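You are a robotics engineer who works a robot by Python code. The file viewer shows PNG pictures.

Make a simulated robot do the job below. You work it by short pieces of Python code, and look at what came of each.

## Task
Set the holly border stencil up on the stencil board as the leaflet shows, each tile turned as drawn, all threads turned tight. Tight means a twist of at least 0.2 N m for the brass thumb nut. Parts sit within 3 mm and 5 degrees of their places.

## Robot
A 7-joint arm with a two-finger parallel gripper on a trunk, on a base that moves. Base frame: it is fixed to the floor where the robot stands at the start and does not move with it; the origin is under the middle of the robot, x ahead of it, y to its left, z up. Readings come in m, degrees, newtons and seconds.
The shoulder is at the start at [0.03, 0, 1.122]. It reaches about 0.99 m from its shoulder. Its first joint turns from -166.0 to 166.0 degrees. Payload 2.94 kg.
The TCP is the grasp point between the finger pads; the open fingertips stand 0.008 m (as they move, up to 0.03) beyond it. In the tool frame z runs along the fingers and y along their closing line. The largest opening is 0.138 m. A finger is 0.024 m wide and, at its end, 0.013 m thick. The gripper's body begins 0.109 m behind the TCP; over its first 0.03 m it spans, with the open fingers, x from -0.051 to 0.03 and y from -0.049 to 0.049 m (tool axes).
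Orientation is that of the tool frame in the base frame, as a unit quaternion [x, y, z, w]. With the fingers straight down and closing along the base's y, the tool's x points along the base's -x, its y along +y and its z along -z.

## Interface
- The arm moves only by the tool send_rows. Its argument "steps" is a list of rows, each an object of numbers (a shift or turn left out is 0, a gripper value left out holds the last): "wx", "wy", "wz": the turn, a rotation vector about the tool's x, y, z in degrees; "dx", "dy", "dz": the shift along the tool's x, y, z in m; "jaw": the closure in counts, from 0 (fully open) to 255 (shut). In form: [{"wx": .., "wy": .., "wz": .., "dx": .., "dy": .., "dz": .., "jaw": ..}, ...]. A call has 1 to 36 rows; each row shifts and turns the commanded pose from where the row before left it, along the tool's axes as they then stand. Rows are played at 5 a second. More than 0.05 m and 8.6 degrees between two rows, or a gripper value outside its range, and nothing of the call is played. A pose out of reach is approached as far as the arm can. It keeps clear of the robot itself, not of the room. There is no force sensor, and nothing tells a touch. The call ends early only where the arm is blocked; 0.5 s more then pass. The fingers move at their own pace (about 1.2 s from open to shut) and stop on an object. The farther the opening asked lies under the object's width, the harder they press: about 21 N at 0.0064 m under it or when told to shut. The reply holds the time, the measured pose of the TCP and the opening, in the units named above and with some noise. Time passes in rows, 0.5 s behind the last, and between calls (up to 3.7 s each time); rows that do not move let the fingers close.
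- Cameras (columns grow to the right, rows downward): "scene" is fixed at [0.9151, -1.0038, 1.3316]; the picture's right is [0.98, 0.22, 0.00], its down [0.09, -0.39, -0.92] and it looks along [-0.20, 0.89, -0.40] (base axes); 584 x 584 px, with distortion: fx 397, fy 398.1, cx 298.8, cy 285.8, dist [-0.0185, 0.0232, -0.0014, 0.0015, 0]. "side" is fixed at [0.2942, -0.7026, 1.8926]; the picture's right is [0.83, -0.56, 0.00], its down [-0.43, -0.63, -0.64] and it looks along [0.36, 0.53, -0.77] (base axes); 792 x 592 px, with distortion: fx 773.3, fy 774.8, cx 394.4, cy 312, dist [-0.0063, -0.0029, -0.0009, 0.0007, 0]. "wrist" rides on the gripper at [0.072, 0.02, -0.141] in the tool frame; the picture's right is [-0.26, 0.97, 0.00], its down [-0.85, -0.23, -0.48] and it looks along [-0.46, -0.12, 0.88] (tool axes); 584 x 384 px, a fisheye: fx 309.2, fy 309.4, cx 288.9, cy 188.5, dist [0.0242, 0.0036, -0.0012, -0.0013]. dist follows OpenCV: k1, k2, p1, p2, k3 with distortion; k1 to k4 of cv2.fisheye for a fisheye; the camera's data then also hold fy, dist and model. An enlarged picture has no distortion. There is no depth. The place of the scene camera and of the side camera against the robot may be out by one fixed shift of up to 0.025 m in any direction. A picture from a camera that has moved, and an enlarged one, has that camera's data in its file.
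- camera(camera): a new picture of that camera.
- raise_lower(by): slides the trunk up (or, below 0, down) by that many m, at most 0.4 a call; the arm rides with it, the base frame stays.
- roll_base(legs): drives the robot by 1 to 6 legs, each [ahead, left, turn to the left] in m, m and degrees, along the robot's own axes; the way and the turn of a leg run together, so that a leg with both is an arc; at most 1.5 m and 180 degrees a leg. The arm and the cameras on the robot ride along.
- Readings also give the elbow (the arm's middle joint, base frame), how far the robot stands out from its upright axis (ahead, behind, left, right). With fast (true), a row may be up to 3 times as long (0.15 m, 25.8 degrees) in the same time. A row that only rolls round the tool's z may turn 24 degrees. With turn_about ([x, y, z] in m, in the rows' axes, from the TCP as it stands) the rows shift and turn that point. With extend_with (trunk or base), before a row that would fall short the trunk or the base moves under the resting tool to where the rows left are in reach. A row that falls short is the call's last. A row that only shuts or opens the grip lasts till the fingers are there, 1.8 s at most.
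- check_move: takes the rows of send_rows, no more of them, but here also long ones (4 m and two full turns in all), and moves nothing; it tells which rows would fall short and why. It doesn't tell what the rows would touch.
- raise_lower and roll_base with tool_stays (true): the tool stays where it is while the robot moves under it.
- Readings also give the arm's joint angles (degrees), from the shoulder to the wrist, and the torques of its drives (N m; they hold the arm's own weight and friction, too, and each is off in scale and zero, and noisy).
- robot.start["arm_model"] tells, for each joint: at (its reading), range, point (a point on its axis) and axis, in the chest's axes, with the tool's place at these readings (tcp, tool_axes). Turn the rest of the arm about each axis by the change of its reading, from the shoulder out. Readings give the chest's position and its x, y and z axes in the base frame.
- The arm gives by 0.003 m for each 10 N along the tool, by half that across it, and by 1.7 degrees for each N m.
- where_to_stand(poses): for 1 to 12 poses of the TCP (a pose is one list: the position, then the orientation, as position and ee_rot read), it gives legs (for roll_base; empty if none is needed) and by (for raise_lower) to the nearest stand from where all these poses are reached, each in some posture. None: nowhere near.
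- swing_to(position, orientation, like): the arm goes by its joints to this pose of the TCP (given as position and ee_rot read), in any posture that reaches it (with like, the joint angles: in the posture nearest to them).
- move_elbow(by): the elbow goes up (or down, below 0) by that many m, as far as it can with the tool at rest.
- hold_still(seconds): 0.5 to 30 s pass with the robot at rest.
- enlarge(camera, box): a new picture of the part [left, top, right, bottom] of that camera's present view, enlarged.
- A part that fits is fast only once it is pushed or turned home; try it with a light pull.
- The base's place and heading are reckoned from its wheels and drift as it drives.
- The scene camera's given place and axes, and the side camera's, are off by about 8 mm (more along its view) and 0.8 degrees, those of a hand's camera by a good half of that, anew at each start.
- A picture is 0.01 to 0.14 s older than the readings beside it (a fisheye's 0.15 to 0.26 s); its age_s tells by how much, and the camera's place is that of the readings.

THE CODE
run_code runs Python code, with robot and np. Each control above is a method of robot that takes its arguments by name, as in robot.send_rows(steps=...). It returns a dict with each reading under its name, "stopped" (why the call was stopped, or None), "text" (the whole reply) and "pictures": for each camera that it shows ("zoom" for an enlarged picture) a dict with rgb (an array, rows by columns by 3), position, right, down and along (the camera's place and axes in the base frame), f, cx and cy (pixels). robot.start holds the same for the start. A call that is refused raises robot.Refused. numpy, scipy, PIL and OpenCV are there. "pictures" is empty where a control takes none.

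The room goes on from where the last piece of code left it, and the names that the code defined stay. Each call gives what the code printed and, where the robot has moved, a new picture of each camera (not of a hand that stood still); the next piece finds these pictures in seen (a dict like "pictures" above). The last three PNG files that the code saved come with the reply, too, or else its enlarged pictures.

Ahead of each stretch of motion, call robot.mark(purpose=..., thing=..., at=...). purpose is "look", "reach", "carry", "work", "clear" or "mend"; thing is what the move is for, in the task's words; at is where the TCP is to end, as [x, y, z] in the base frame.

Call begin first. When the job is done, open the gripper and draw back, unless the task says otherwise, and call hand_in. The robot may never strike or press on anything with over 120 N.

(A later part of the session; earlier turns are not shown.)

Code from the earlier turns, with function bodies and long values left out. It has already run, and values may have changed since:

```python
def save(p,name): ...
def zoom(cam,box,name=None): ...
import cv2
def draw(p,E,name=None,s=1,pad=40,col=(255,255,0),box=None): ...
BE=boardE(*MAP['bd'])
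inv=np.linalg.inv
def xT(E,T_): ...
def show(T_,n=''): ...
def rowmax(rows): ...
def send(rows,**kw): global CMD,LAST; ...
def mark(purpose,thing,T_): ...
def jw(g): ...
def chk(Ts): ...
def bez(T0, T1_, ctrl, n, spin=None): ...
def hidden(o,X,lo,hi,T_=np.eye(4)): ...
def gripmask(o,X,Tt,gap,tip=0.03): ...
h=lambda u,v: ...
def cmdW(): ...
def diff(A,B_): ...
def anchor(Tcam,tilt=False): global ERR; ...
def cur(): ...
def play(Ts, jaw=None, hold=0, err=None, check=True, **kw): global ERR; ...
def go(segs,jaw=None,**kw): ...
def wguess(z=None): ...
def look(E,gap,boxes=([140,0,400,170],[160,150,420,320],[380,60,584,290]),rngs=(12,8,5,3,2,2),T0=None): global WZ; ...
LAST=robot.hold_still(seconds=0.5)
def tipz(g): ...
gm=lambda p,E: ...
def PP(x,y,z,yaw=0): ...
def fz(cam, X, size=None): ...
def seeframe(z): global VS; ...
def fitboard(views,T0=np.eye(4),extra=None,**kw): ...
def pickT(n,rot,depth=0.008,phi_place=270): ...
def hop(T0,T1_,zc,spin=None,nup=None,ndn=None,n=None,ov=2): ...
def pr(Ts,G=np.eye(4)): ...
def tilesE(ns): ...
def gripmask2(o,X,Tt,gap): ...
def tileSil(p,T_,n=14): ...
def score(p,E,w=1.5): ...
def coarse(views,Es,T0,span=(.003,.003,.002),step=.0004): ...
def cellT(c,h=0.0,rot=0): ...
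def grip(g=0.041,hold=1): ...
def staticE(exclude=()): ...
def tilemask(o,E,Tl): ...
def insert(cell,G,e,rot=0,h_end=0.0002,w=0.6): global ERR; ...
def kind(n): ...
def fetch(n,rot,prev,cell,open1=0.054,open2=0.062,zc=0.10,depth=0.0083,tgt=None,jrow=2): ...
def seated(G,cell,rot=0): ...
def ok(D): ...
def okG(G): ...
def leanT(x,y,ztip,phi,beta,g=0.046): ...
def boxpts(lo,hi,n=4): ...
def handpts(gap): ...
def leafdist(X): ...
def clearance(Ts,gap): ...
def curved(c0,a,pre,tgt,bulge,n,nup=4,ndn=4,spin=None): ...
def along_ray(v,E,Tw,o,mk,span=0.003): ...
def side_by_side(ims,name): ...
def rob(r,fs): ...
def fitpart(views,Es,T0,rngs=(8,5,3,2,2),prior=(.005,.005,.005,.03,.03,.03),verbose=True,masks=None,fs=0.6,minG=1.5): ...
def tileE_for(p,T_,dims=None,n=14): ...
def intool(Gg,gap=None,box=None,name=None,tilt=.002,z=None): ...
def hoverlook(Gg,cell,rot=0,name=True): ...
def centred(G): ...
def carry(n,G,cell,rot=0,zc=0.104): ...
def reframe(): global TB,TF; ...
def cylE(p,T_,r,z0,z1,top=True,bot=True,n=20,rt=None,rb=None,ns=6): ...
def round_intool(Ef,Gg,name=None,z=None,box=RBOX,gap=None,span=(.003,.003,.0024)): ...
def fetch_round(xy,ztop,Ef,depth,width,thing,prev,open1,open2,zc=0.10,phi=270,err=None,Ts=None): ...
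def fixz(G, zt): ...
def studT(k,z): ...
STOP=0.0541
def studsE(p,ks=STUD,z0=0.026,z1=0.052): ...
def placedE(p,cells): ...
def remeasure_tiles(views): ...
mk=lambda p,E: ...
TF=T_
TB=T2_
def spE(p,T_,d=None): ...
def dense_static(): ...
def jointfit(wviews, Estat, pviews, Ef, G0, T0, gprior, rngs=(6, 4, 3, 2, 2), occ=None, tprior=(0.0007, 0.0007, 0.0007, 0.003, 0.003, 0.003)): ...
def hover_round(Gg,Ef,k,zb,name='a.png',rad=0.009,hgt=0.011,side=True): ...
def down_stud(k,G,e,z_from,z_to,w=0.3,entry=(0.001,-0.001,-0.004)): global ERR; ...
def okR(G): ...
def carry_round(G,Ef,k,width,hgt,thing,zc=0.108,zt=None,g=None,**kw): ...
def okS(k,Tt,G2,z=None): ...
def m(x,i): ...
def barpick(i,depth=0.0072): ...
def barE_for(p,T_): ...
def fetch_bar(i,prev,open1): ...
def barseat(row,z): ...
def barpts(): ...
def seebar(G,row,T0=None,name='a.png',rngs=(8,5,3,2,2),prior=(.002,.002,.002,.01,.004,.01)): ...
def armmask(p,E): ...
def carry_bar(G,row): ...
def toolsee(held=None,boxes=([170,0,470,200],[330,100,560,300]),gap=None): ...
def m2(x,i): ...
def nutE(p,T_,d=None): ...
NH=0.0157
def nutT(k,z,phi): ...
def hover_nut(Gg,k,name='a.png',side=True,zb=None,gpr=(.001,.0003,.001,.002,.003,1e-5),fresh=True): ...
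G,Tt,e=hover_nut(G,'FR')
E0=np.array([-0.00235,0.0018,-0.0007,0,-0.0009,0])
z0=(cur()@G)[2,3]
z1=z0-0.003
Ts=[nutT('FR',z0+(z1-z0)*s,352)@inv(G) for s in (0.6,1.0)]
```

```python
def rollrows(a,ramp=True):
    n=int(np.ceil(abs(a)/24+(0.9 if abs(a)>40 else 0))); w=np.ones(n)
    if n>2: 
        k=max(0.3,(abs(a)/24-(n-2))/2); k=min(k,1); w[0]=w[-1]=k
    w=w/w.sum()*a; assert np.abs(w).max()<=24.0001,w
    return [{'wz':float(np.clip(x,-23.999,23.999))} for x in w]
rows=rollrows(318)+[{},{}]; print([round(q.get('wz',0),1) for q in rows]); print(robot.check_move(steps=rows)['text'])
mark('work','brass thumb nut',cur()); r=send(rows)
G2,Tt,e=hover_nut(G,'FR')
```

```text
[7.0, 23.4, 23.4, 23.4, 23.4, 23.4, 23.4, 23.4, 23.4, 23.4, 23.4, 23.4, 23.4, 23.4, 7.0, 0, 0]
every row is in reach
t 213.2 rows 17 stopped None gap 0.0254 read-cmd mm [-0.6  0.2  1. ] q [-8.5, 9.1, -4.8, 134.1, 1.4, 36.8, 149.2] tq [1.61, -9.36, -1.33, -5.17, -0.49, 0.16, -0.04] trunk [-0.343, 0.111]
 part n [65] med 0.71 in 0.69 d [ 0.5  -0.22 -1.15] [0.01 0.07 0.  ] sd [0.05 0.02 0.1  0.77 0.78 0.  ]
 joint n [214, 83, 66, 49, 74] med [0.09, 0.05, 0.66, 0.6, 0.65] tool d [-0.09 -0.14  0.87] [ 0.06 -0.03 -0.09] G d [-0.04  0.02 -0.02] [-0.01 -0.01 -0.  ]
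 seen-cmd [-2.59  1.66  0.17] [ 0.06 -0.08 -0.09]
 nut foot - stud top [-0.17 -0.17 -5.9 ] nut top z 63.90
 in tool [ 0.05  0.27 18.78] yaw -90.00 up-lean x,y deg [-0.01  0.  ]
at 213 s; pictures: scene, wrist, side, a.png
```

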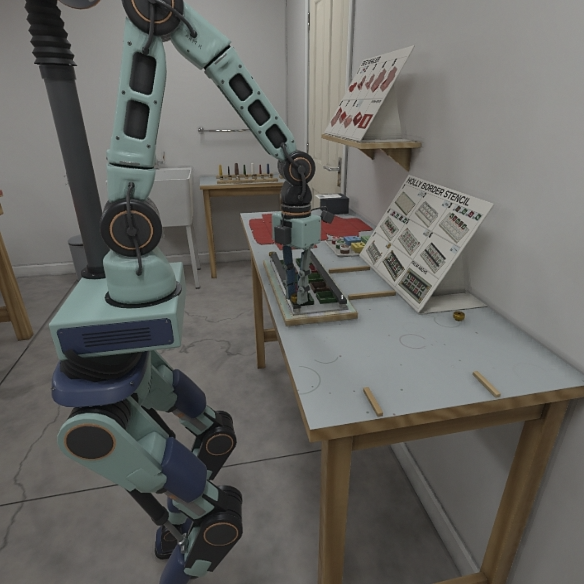

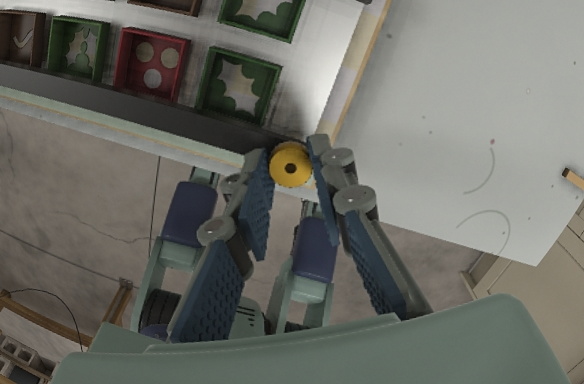

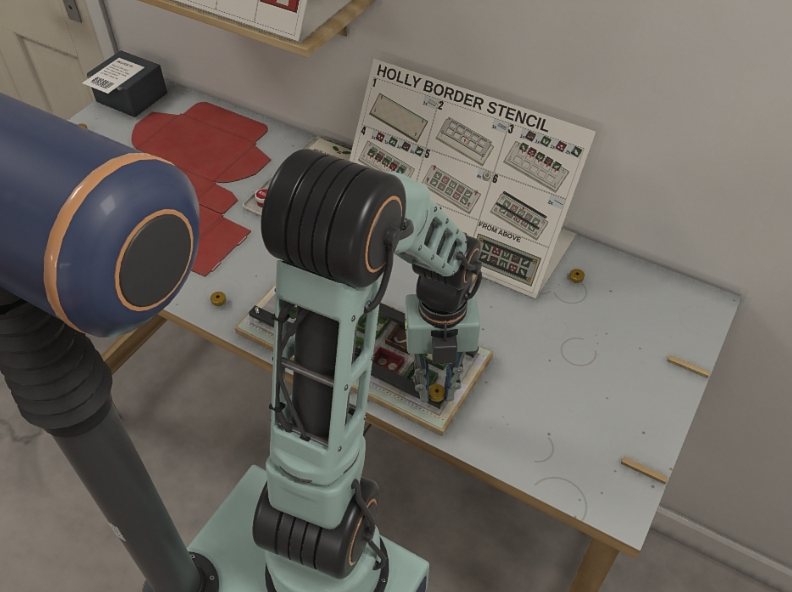

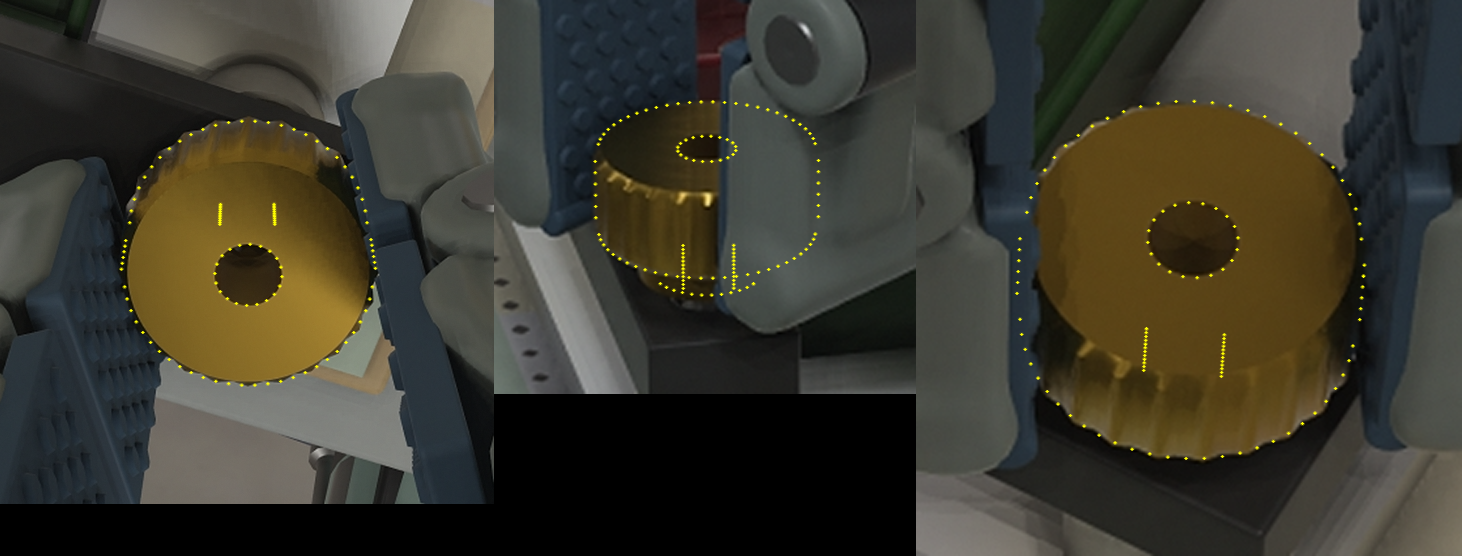

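```python
def rollrows(a,dz=0.0):
    # eased roll; the slow first and last rows carry the feed
    s=np.sign(a); A=abs(a)
    if A<=24: return [{'wz':float(a)}] if dz==0 or A>8.5 else [{'wz':float(a),'dz':dz}]
    n=int(np.ceil((A-16.8)/23.99)); mid=(A-16.8)/n
    return [{'wz':s*8.4,'dz':dz*0.65}]+[{'wz':float(s*mid)} for _ in range(n)]+[{'wz':s*8.4,'dz':dz*0.35}]
def stroke(back,fwd,dz0=0.0,hold=2,feed=None):
    rows=[{'jaw':jw(0.035)}]+rollrows(-back,dz0)+[{'jaw':255}]+rollrows(fwd,fwd/360*0.001 if feed is None else feed)+[{}]*hold
    c_=robot.check_move(steps=rows)['text']; assert c_.startswith('every'),c_
    r=send(rows); print('  allow',r["joints allow a turn about the tool's z of"]); return r
print(LAST["joints allow a turn about the tool's z of"])
r=stroke(304,304,dz0=-0.0006)
G[2,3]=0.0185
G2,Tt,e=hover_nut(G,'FR')
```

```text
[20.0, -360.0]
t 220.8 rows 32 stopped None gap 0.0255 read-cmd mm [-1.1  0.2  1.3] q [-5.3, 9.2, -1.4, 134.1, 0.7, 36.6, 150.0] tq [1.31, -10.31, -1.47, -6.18, -0.57, 0.23, 0.03] trunk [-0.343, 0.111]
  allow [20.0, -360.0]
 part n [65] med 0.69 in 0.63 d [ 0.28 -0.34 -0.65] [0.   0.07 0.  ] sd [0.05 0.02 0.11 0.77 0.78 0.  ]
 joint n [215, 83, 63, 48, 73] med [0.1, 0.1, 0.63, 0.51, 0.68] tool d [ 0.06 -0.05 -0.28] [ 0.11 -0.    0.08] G d [ 0.09  0.05 -0.31] [0. 0. 0.]
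 seen-cmd [-2.44  1.75 -0.98] [ 0.11 -0.05  0.08]
 nut foot - stud top [-0.19 -0.11 -6.72] nut top z 63.08
 in tool [-0.12  0.23 18.19] yaw -90.00 up-lean x,y deg [-0.   -0.01]
at 221 s; pictures: scene, wrist, side, a.png
```

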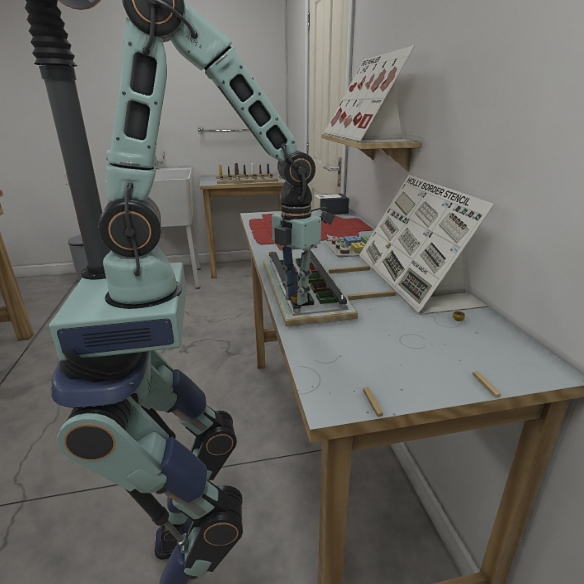

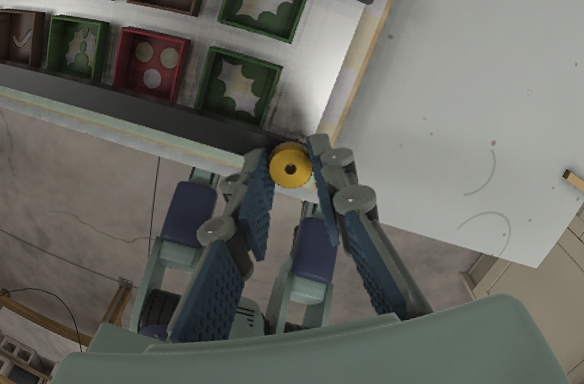

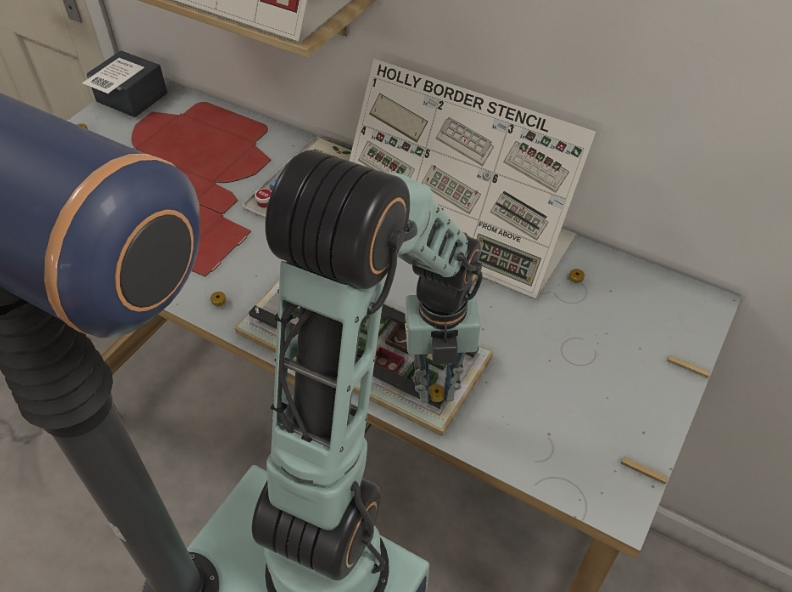

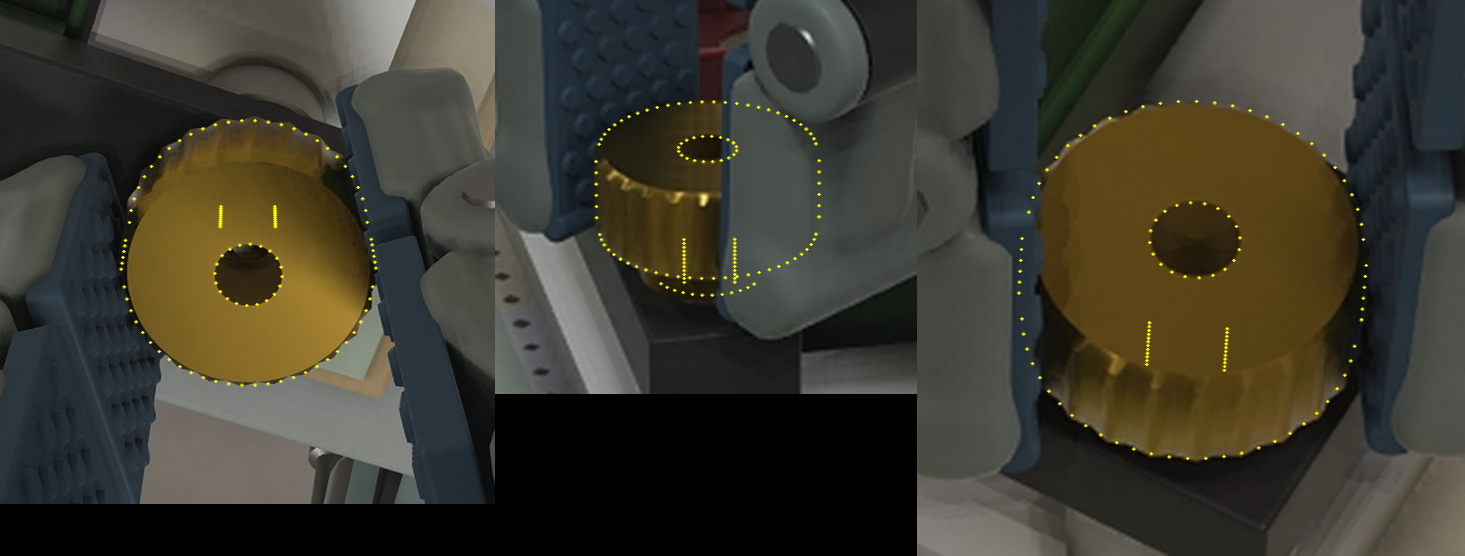

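```python
r=stroke(304,304,dz0=0.0)
G[2,3]=0.0184
G2,Tt,e=hover_nut(G,'FR')
save(fz('scene',studT('FR',0.05)[:3,3],0.6),'b.png') if False else None
```

```text
t 228.2 rows 32 stopped None gap 0.0252 read-cmd mm [-1.6 -0.3  0.7] q [-9.4, 9.3, -5.8, 134.4, 1.9, 36.2, 148.2] tq [0.45, -10.81, -0.39, -6.62, 0.05, -0.18, 0.04] trunk [-0.343, 0.111]
  allow [30.0, -360.0]
 part n [65] med 0.53 in 0.71 d [ 0.19 -0.3  -0.82] [0.02 0.06 0.  ] sd [0.04 0.02 0.1  0.77 0.77 0.  ]
 joint n [210, 84, 61, 46, 72] med [0.1, 0.14, 0.65, 0.59, 0.62] tool d [-0.62 -0.59 -0.04] [ 0.16 -0.02  0.18] G d [-0.07  0.03  0.08] [-0.01 -0.    0.  ]
 seen-cmd [-3.12  1.21 -0.74] [ 0.16 -0.07  0.18]
 nut foot - stud top [-0.13 -0.13 -7.61] nut top z 62.19
 in tool [ 0.76  0.24 18.48] yaw -90.00 up-lean x,y deg [-0.01  0.  ]
at 228 s; pictures: scene, wrist, side, a.png
```

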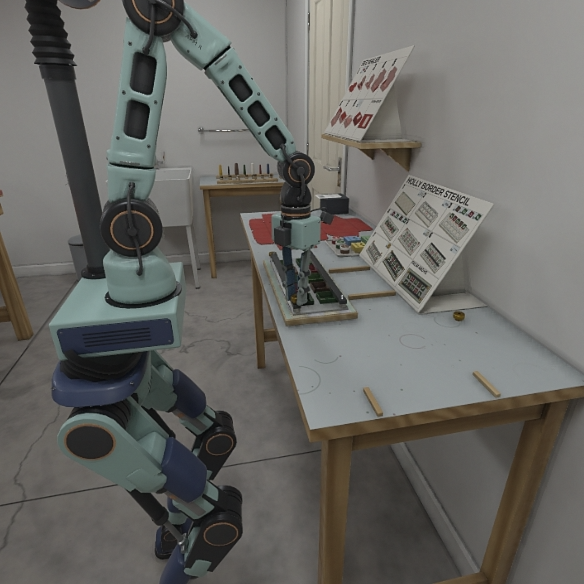

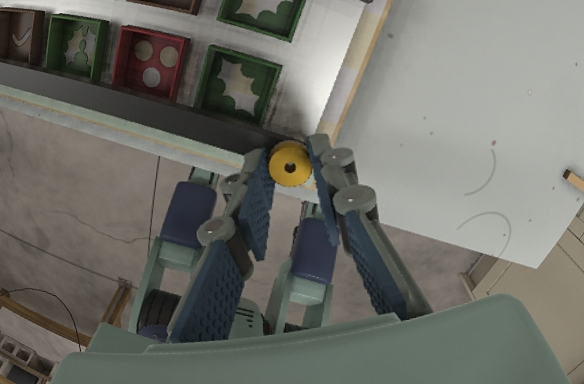

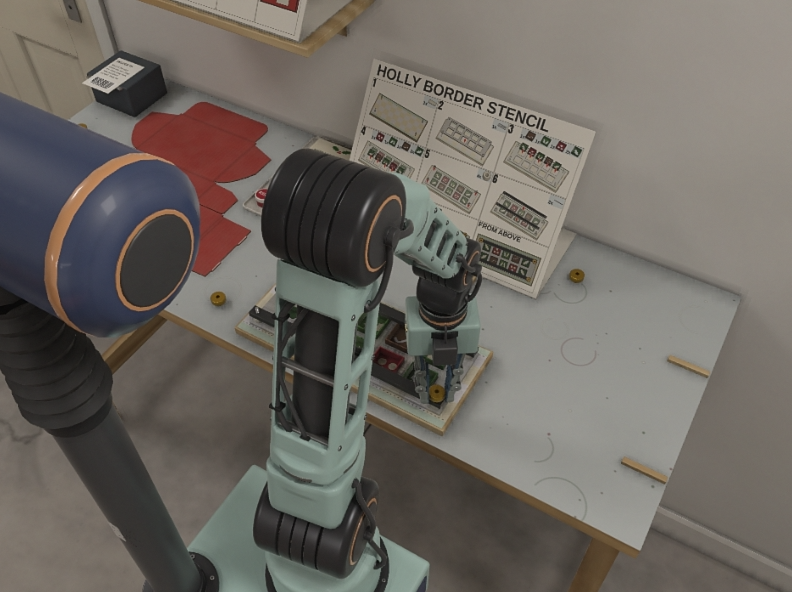

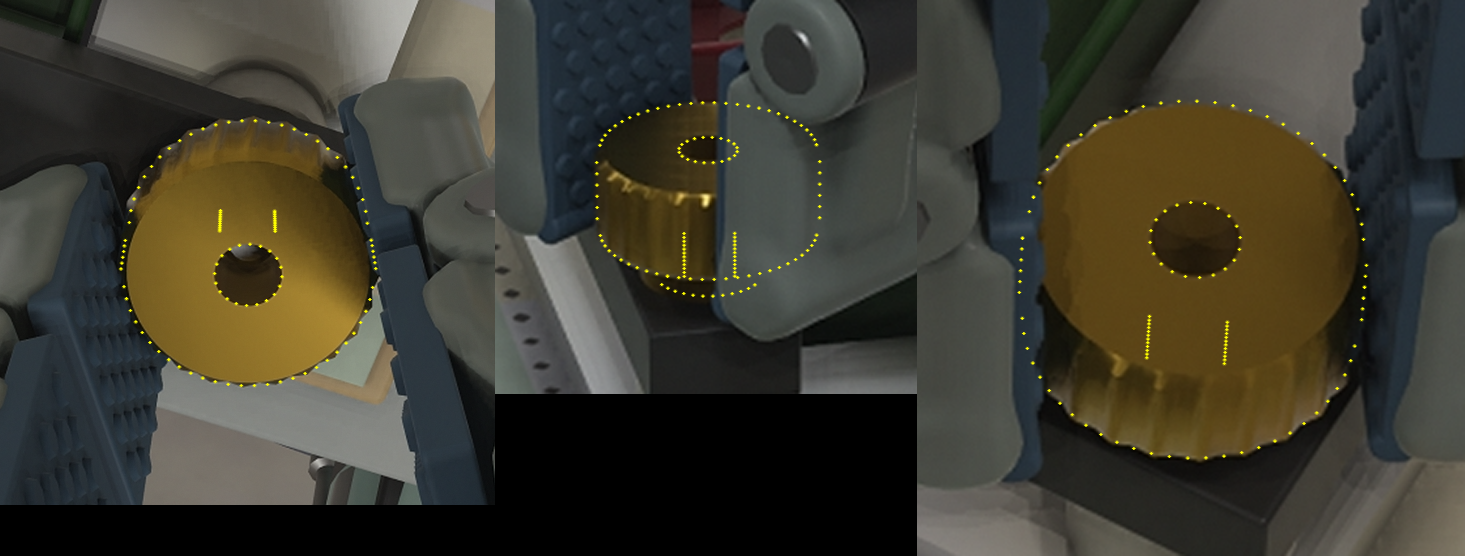

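```python
r=stroke(304,304,dz0=0.0)
G[2,3]=0.0184
G2,Tt,e=hover_nut(G,'FR')
```

```text
t 235.8 rows 32 stopped None gap 0.0252 read-cmd mm [-1.2 -0.1  1. ] q [-9.4, 9.3, -5.8, 134.3, 1.9, 36.3, 148.5] tq [1.26, -9.96, -1.04, -5.78, -0.49, 0.12, 0.0] trunk [-0.343, 0.111]
  allow [30.0, -360.0]
 part n [65] med 0.65 in 0.71 d [ 0.25 -0.3  -0.61] [0.02 0.06 0.  ] sd [0.05 0.02 0.1  0.77 0.77 0.  ]
 joint n [211, 83, 64, 44, 72] med [0.12, 0.14, 0.51, 0.41, 0.67] tool d [-0.19 -0.28  0.2 ] [ 0.14 -0.05 -0.01] G d [-0.17  0.03  0.33] [-0.01  0.    0.  ]
 seen-cmd [-2.69  1.52 -0.5 ] [ 0.14 -0.11 -0.01]
 nut foot - stud top [-0.12 -0.16 -8.46] nut top z 61.34
 in tool [ 0.21  0.26 18.73] yaw -90.00 up-lean x,y deg [-0.  0.]
at 236 s; pictures: scene, wrist, side, a.png
```

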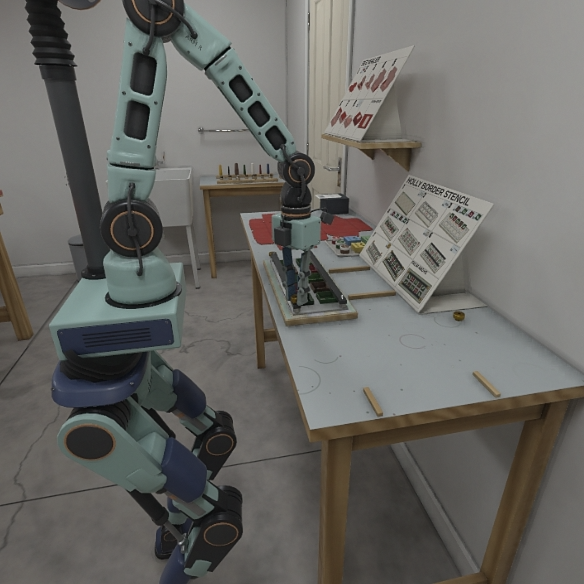

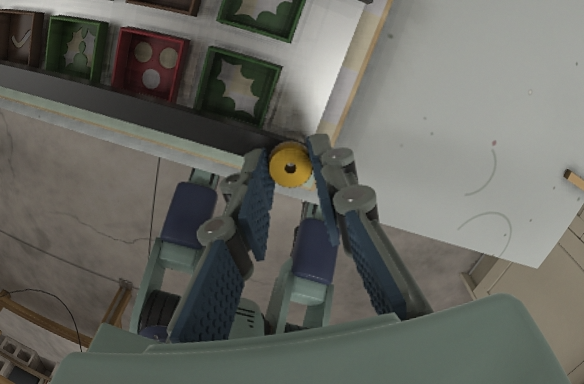

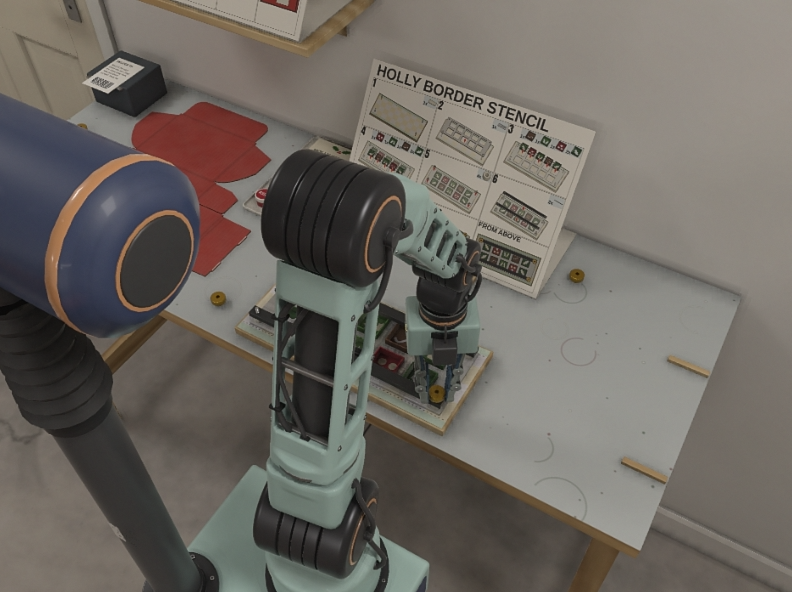

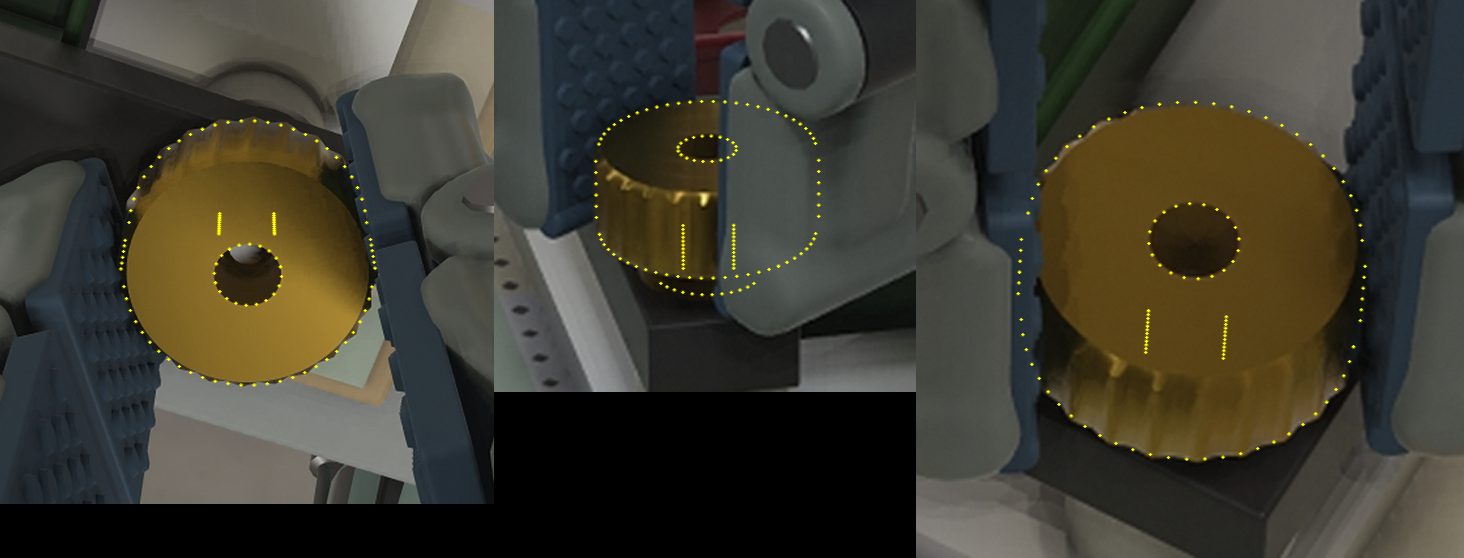

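```python
TURN=1230
r=stroke(304,150); TURN+=150
def tq7(n=3):
    v=[]
    for i in range(n):
        c=robot.camera(camera='wrist')
        if 'joint torques' in c: v.append(c['joint torques'][6])
    return v
print(tq7())
for i in range(7):
    if abs(LAST['joint torques'][6])>0.13: break
    r=send([{'wz':20},{}]); TURN+=20; print(TURN)
print(TURN,tq7())
G2,Tt,e=hover_nut(G,'FR')
```

```text
t 242.6 rows 26 stopped None gap 0.0257 read-cmd mm [-2.1  0.5  1. ] q [10.6, 9.8, 15.6, 134.5, -4.4, 36.0, 0.5] tq [0.35, -11.16, 0.58, -7.5, 0.04, -0.11, -0.1] trunk [-0.343, 0.111]
  allow [180.0, -230.0]
[]
t 243.9 rows 2 stopped None gap 0.0257 read-cmd mm [-2.   0.7  1. ] q [7.8, 9.6, 12.7, 134.5, -3.5, 36.1, 19.9] tq [0.14, -13.71, 0.11, -8.92, -0.23, 0.12, 0.02] trunk [-0.343, 0.111]
1400
t 244.8 rows 2 stopped None gap 0.0257 read-cmd mm [-1.5  0.6  0.9] q [5.3, 9.7, 9.9, 134.4, -2.7, 36.0, 38.9] tq [0.89, -13.53, -0.9, -8.28, -0.6, 0.09, 0.06] trunk [-0.343, 0.111]
1420
t 245.5 rows 2 stopped None gap 0.0257 read-cmd mm [-1.6  0.7  1. ] q [2.7, 9.6, 7.2, 134.4, -1.9, 36.1, 58.0] tq [0.9, -13.11, -0.93, -8.82, -0.44, 0.29, 0.01] trunk [-0.343, 0.111]
1440
t 246.1 rows 2 stopped None gap 0.0257 read-cmd mm [-1.6  0.6  1. ] q [0.3, 9.6, 4.5, 134.3, -0.9, 36.2, 76.7] tq [1.42, -14.25, -0.98, -7.88, -0.22, 0.11, 0.13] trunk [-0.343, 0.111]
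1460
t 247.0 rows 2 stopped None gap 0.0253 read-cmd mm [-0.8 -0.5  0.4] q [-2.4, 9.5, 1.7, 134.3, -0.4, 36.3, 96.2] tq [-0.6, -14.37, 0.22, -9.24, 0.63, -0.66, 0.14] trunk [-0.343, 0.111]
1480
1480 []
 part n [62] med 0.71 in 0.63 d [-0.11 -0.02  0.42] [-0.01 -0.01  0.  ] sd [0.04 0.02 0.1  0.78 0.79 0.  ]
 joint n [179, 100, 61, 79, 19] med [0.46, 0.35, 0.71, 0.43, 0.9] tool d [-0.36 -1.01 -0.72] [0.01 0.02 0.26] G d [ 0.32 -0.28 -0.51] [0.01 0.02 0.  ]
 seen-cmd [-2.86  0.79 -1.42] [ 0.01 -0.03  0.26]
 nut foot - stud top [-0.56  0.83 -8.96] nut top z 60.84
 in tool [ 1.69  0.05 17.89] yaw -90.00 up-lean x,y deg [ 0.02 -0.01]
at 247 s; pictures: scene, wrist, side, a.png
```

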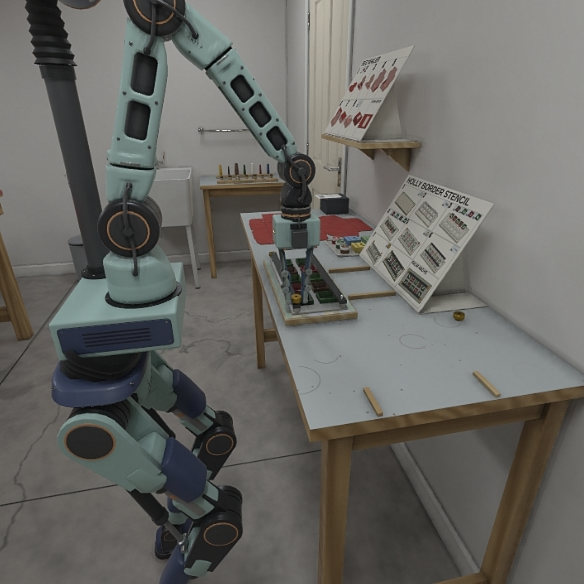

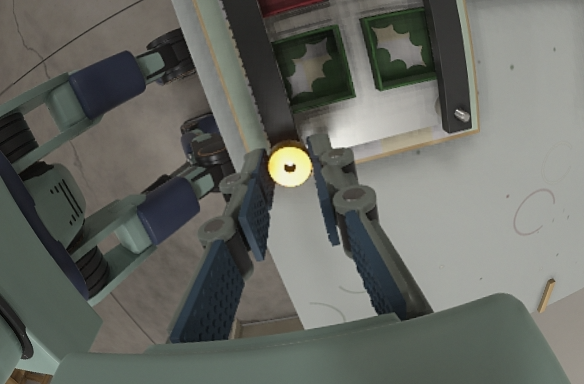

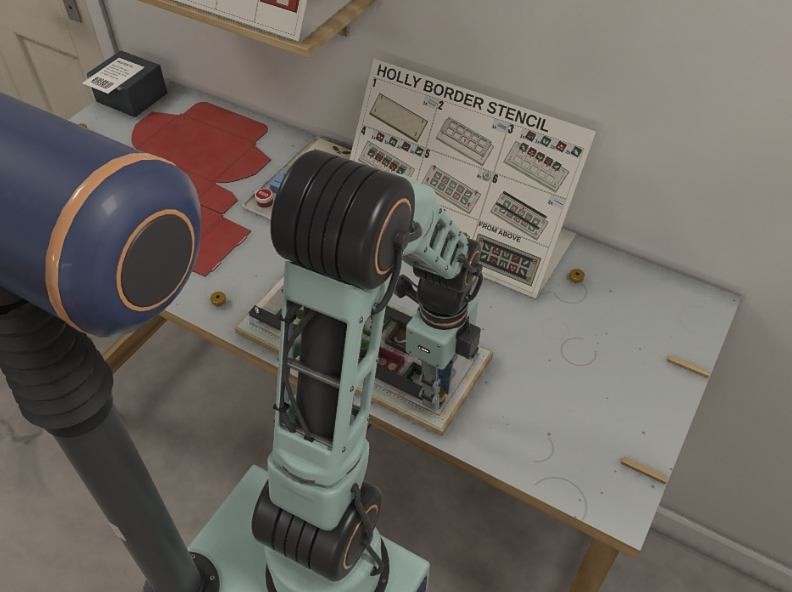

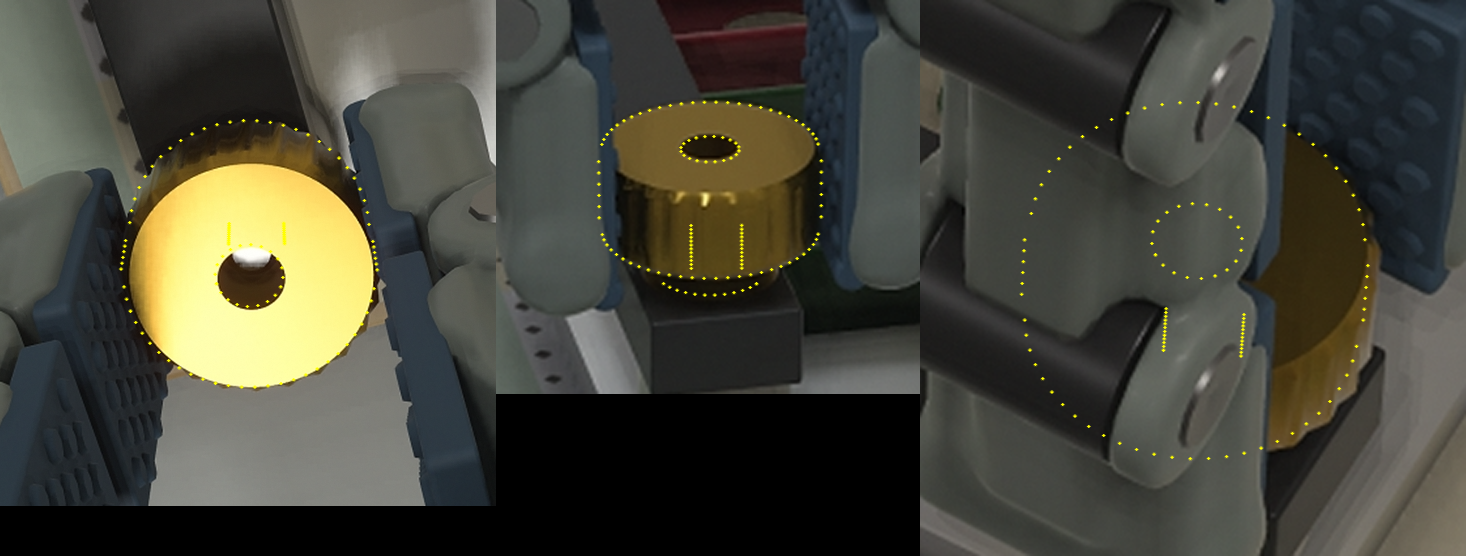

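```python
def tq(n=4):
    v=np.array([robot.hold_still(seconds=0.5)['joint torques'] for i in range(n)]); print('tq mean',v.mean(0).round(3),'J7',v[:,6]); return v[:,6].mean()
tq(6)
show(TB,'old board'); TB0=TB.copy(); TF0=TF.copy()
VS=[fz('side',[0,-.13,.024]),fz('side',[0,.15,.024]),fz('scene',[0,-.1,.024])]
mk=lambda p,E: gripmask2(p['position'],E,cur(),LAST['finger_gap'])|(armmask(p,E) if p.get('cam')=='side' else False)
Tn=fitboard(VS,TB,rngs=(6,4,3,2),masks=mk); show(Tn,'board')
E_=BE[(np.abs(BE[:,0])>0.0715)|(np.abs(BE[:,1])>0.192)]
side_by_side([draw(p,xT(E_,Tn),s=1) for p in VS],'b.png')
```

```text
tq mean [ -0.458 -13.6     0.698  -9.585   0.627  -0.467   0.107] J7 [0.15 0.1  0.13 0.09 0.08 0.09]
old board [-0.24  0.2  -0.  ] yaw 0.03 up-lean x,y deg [ 0. -0.]
 part n [22, 17, 77] med 0.23 in 0.84 d [-0.27 -0.02  0.  ] [-0.   -0.   -0.08] sd [0.02 0.03 0.   0.   0.   0.17]
board [-0.5   0.18  0.  ] yaw -0.05 up-lean x,y deg [0. 0.]
at 250 s; pictures: scene, wrist, side
```

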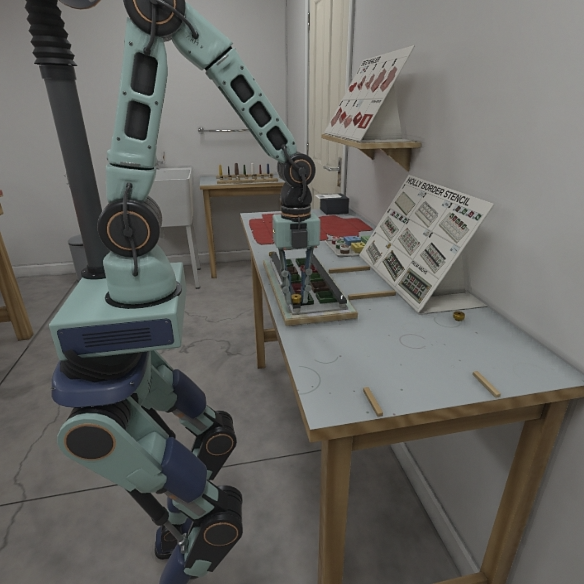

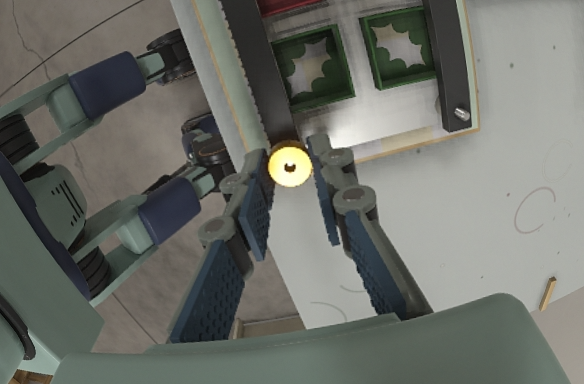

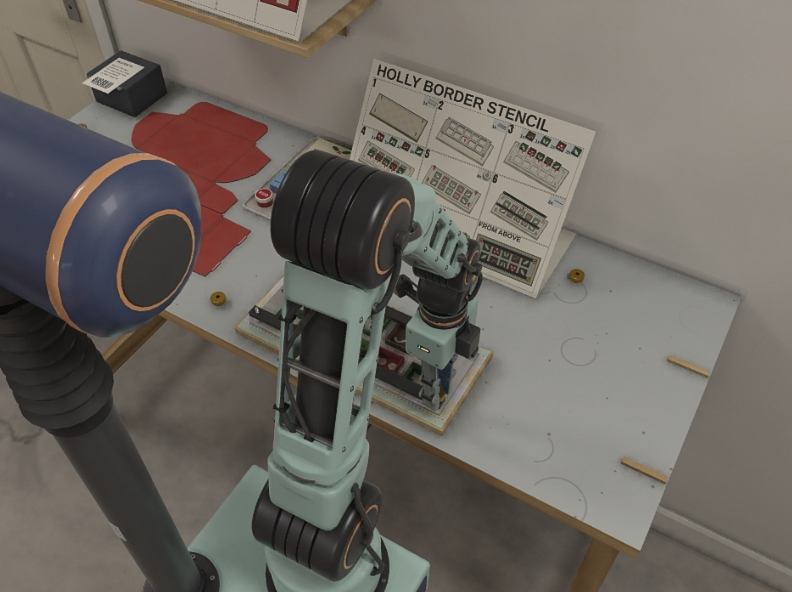

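```python
NB=[240,115,340,215]
def knurl(k):
    a=zoom('wrist',NB); b=fz('scene',studT(k,0.055)[:3,3],0.6); return a,b
a0,b0=knurl('FR')
r=send([{'wz':8},{}]); TURN+=8; tq(4)
a1,b1=knurl('FR')
from PIL import Image
def enh(p,g=0.6): return (255*(p['rgb']/255.)**g).astype(np.uint8)
print(a0['rgb'].shape,b0['rgb'].shape)
def mid(im,h=130,w=150): 
    y,x=im.shape[0]//2,im.shape[1]//2; return cv2.resize(im[y-h:y+h,x-w:x+w],None,fx=2,fy=2,interpolation=cv2.INTER_CUBIC)
Image.fromarray(np.hstack([enh(a0),enh(a1)])).save('a.png'); Image.fromarray(np.hstack([mid(enh(b0)),mid(enh(b1))])).save('b.png')
```

```text
t 250.6 rows 2 stopped None gap 0.0256 read-cmd mm [-1.1  0.   0.4] q [-3.6, 9.5, 0.6, 134.2, -0.5, 36.5, 104.2] tq [-0.29, -13.23, -0.13, -9.86, 0.57, -0.49, 0.22] trunk [-0.343, 0.111]
tq mean [ -0.173 -13.762   0.445  -9.448   0.542  -0.52    0.138] J7 [0.13 0.16 0.07 0.19]
(584, 584, 3) (584, 584, 3)
at 253 s; pictures: scene, wrist, side, a.png, b.png
```

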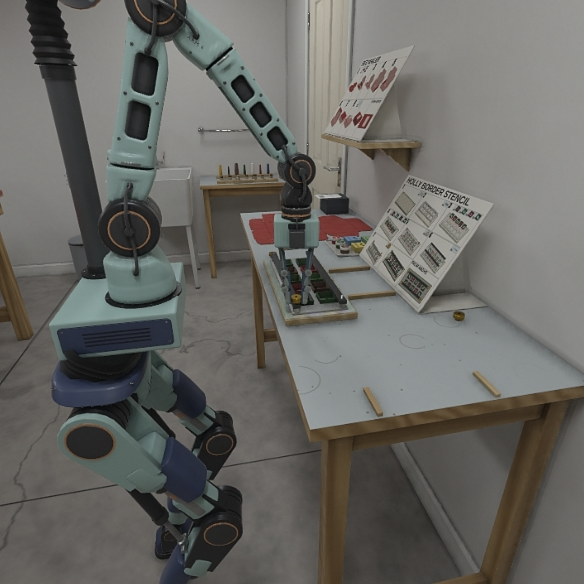

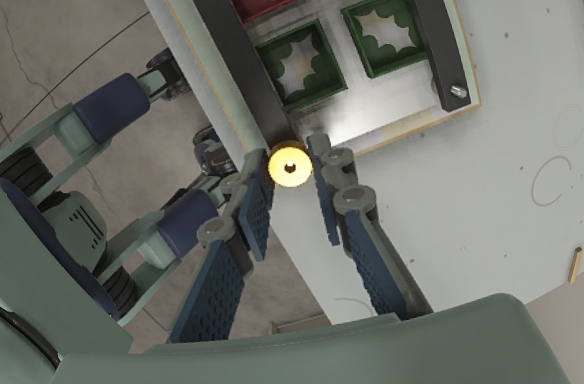

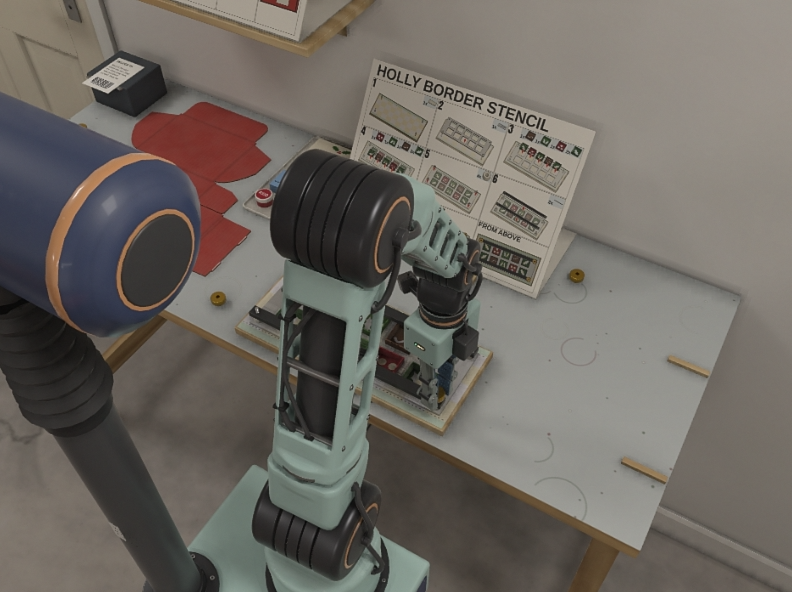

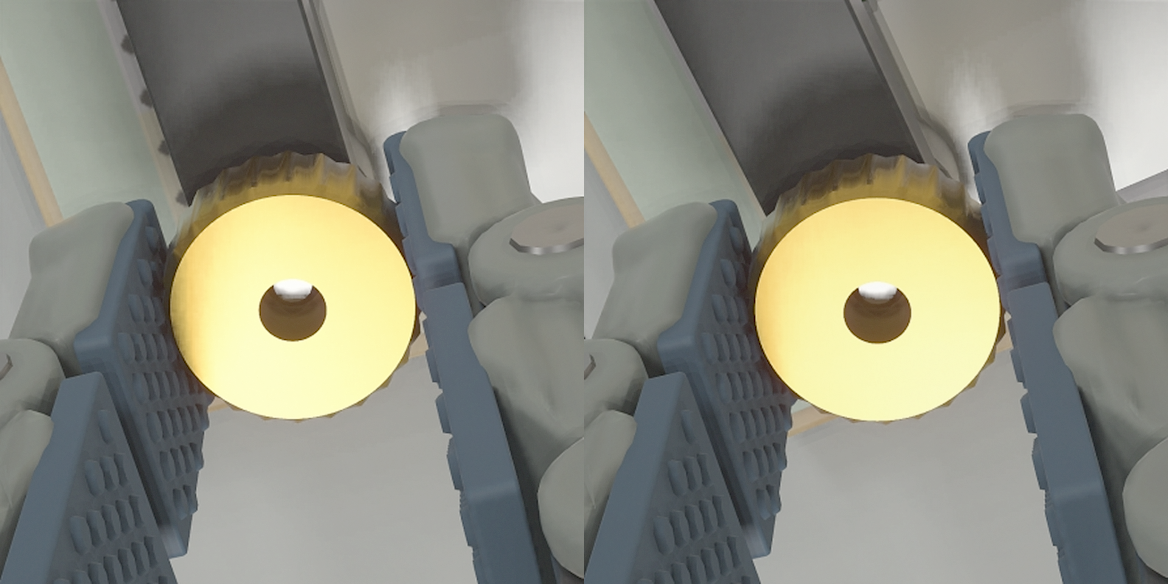

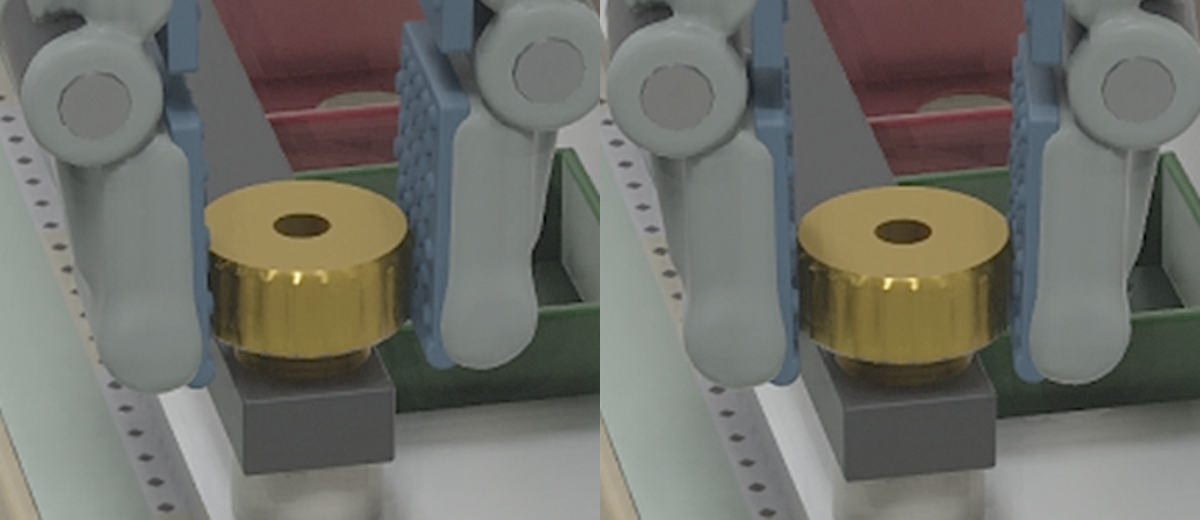

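```python
a0,b0=a1,b1
r=send([{'wz':11},{'wz':11},{}]); TURN+=22; tq(4)
a1,b1=knurl('FR')
Image.fromarray(np.hstack([enh(a0),enh(a1)])).save('a.png'); Image.fromarray(np.hstack([mid(enh(b0)),mid(enh(b1))])).save('b.png'); print(TURN)
```

```text
t 253.7 rows 3 stopped None gap 0.0256 read-cmd mm [-1.1  1.  -0.8] q [-6.4, 9.7, -2.4, 134.2, 0.8, 36.1, 125.5] tq [1.56, -13.2, -0.84, -8.47, -0.27, 0.01, 0.03] trunk [-0.343, 0.111]
tq mean [  1.088 -13.662  -1.038  -7.98   -0.458   0.192   0.012] J7 [-0.01  0.01  0.07 -0.02]
1510
at 256 s; pictures: scene, wrist, side, a.png, b.png
```

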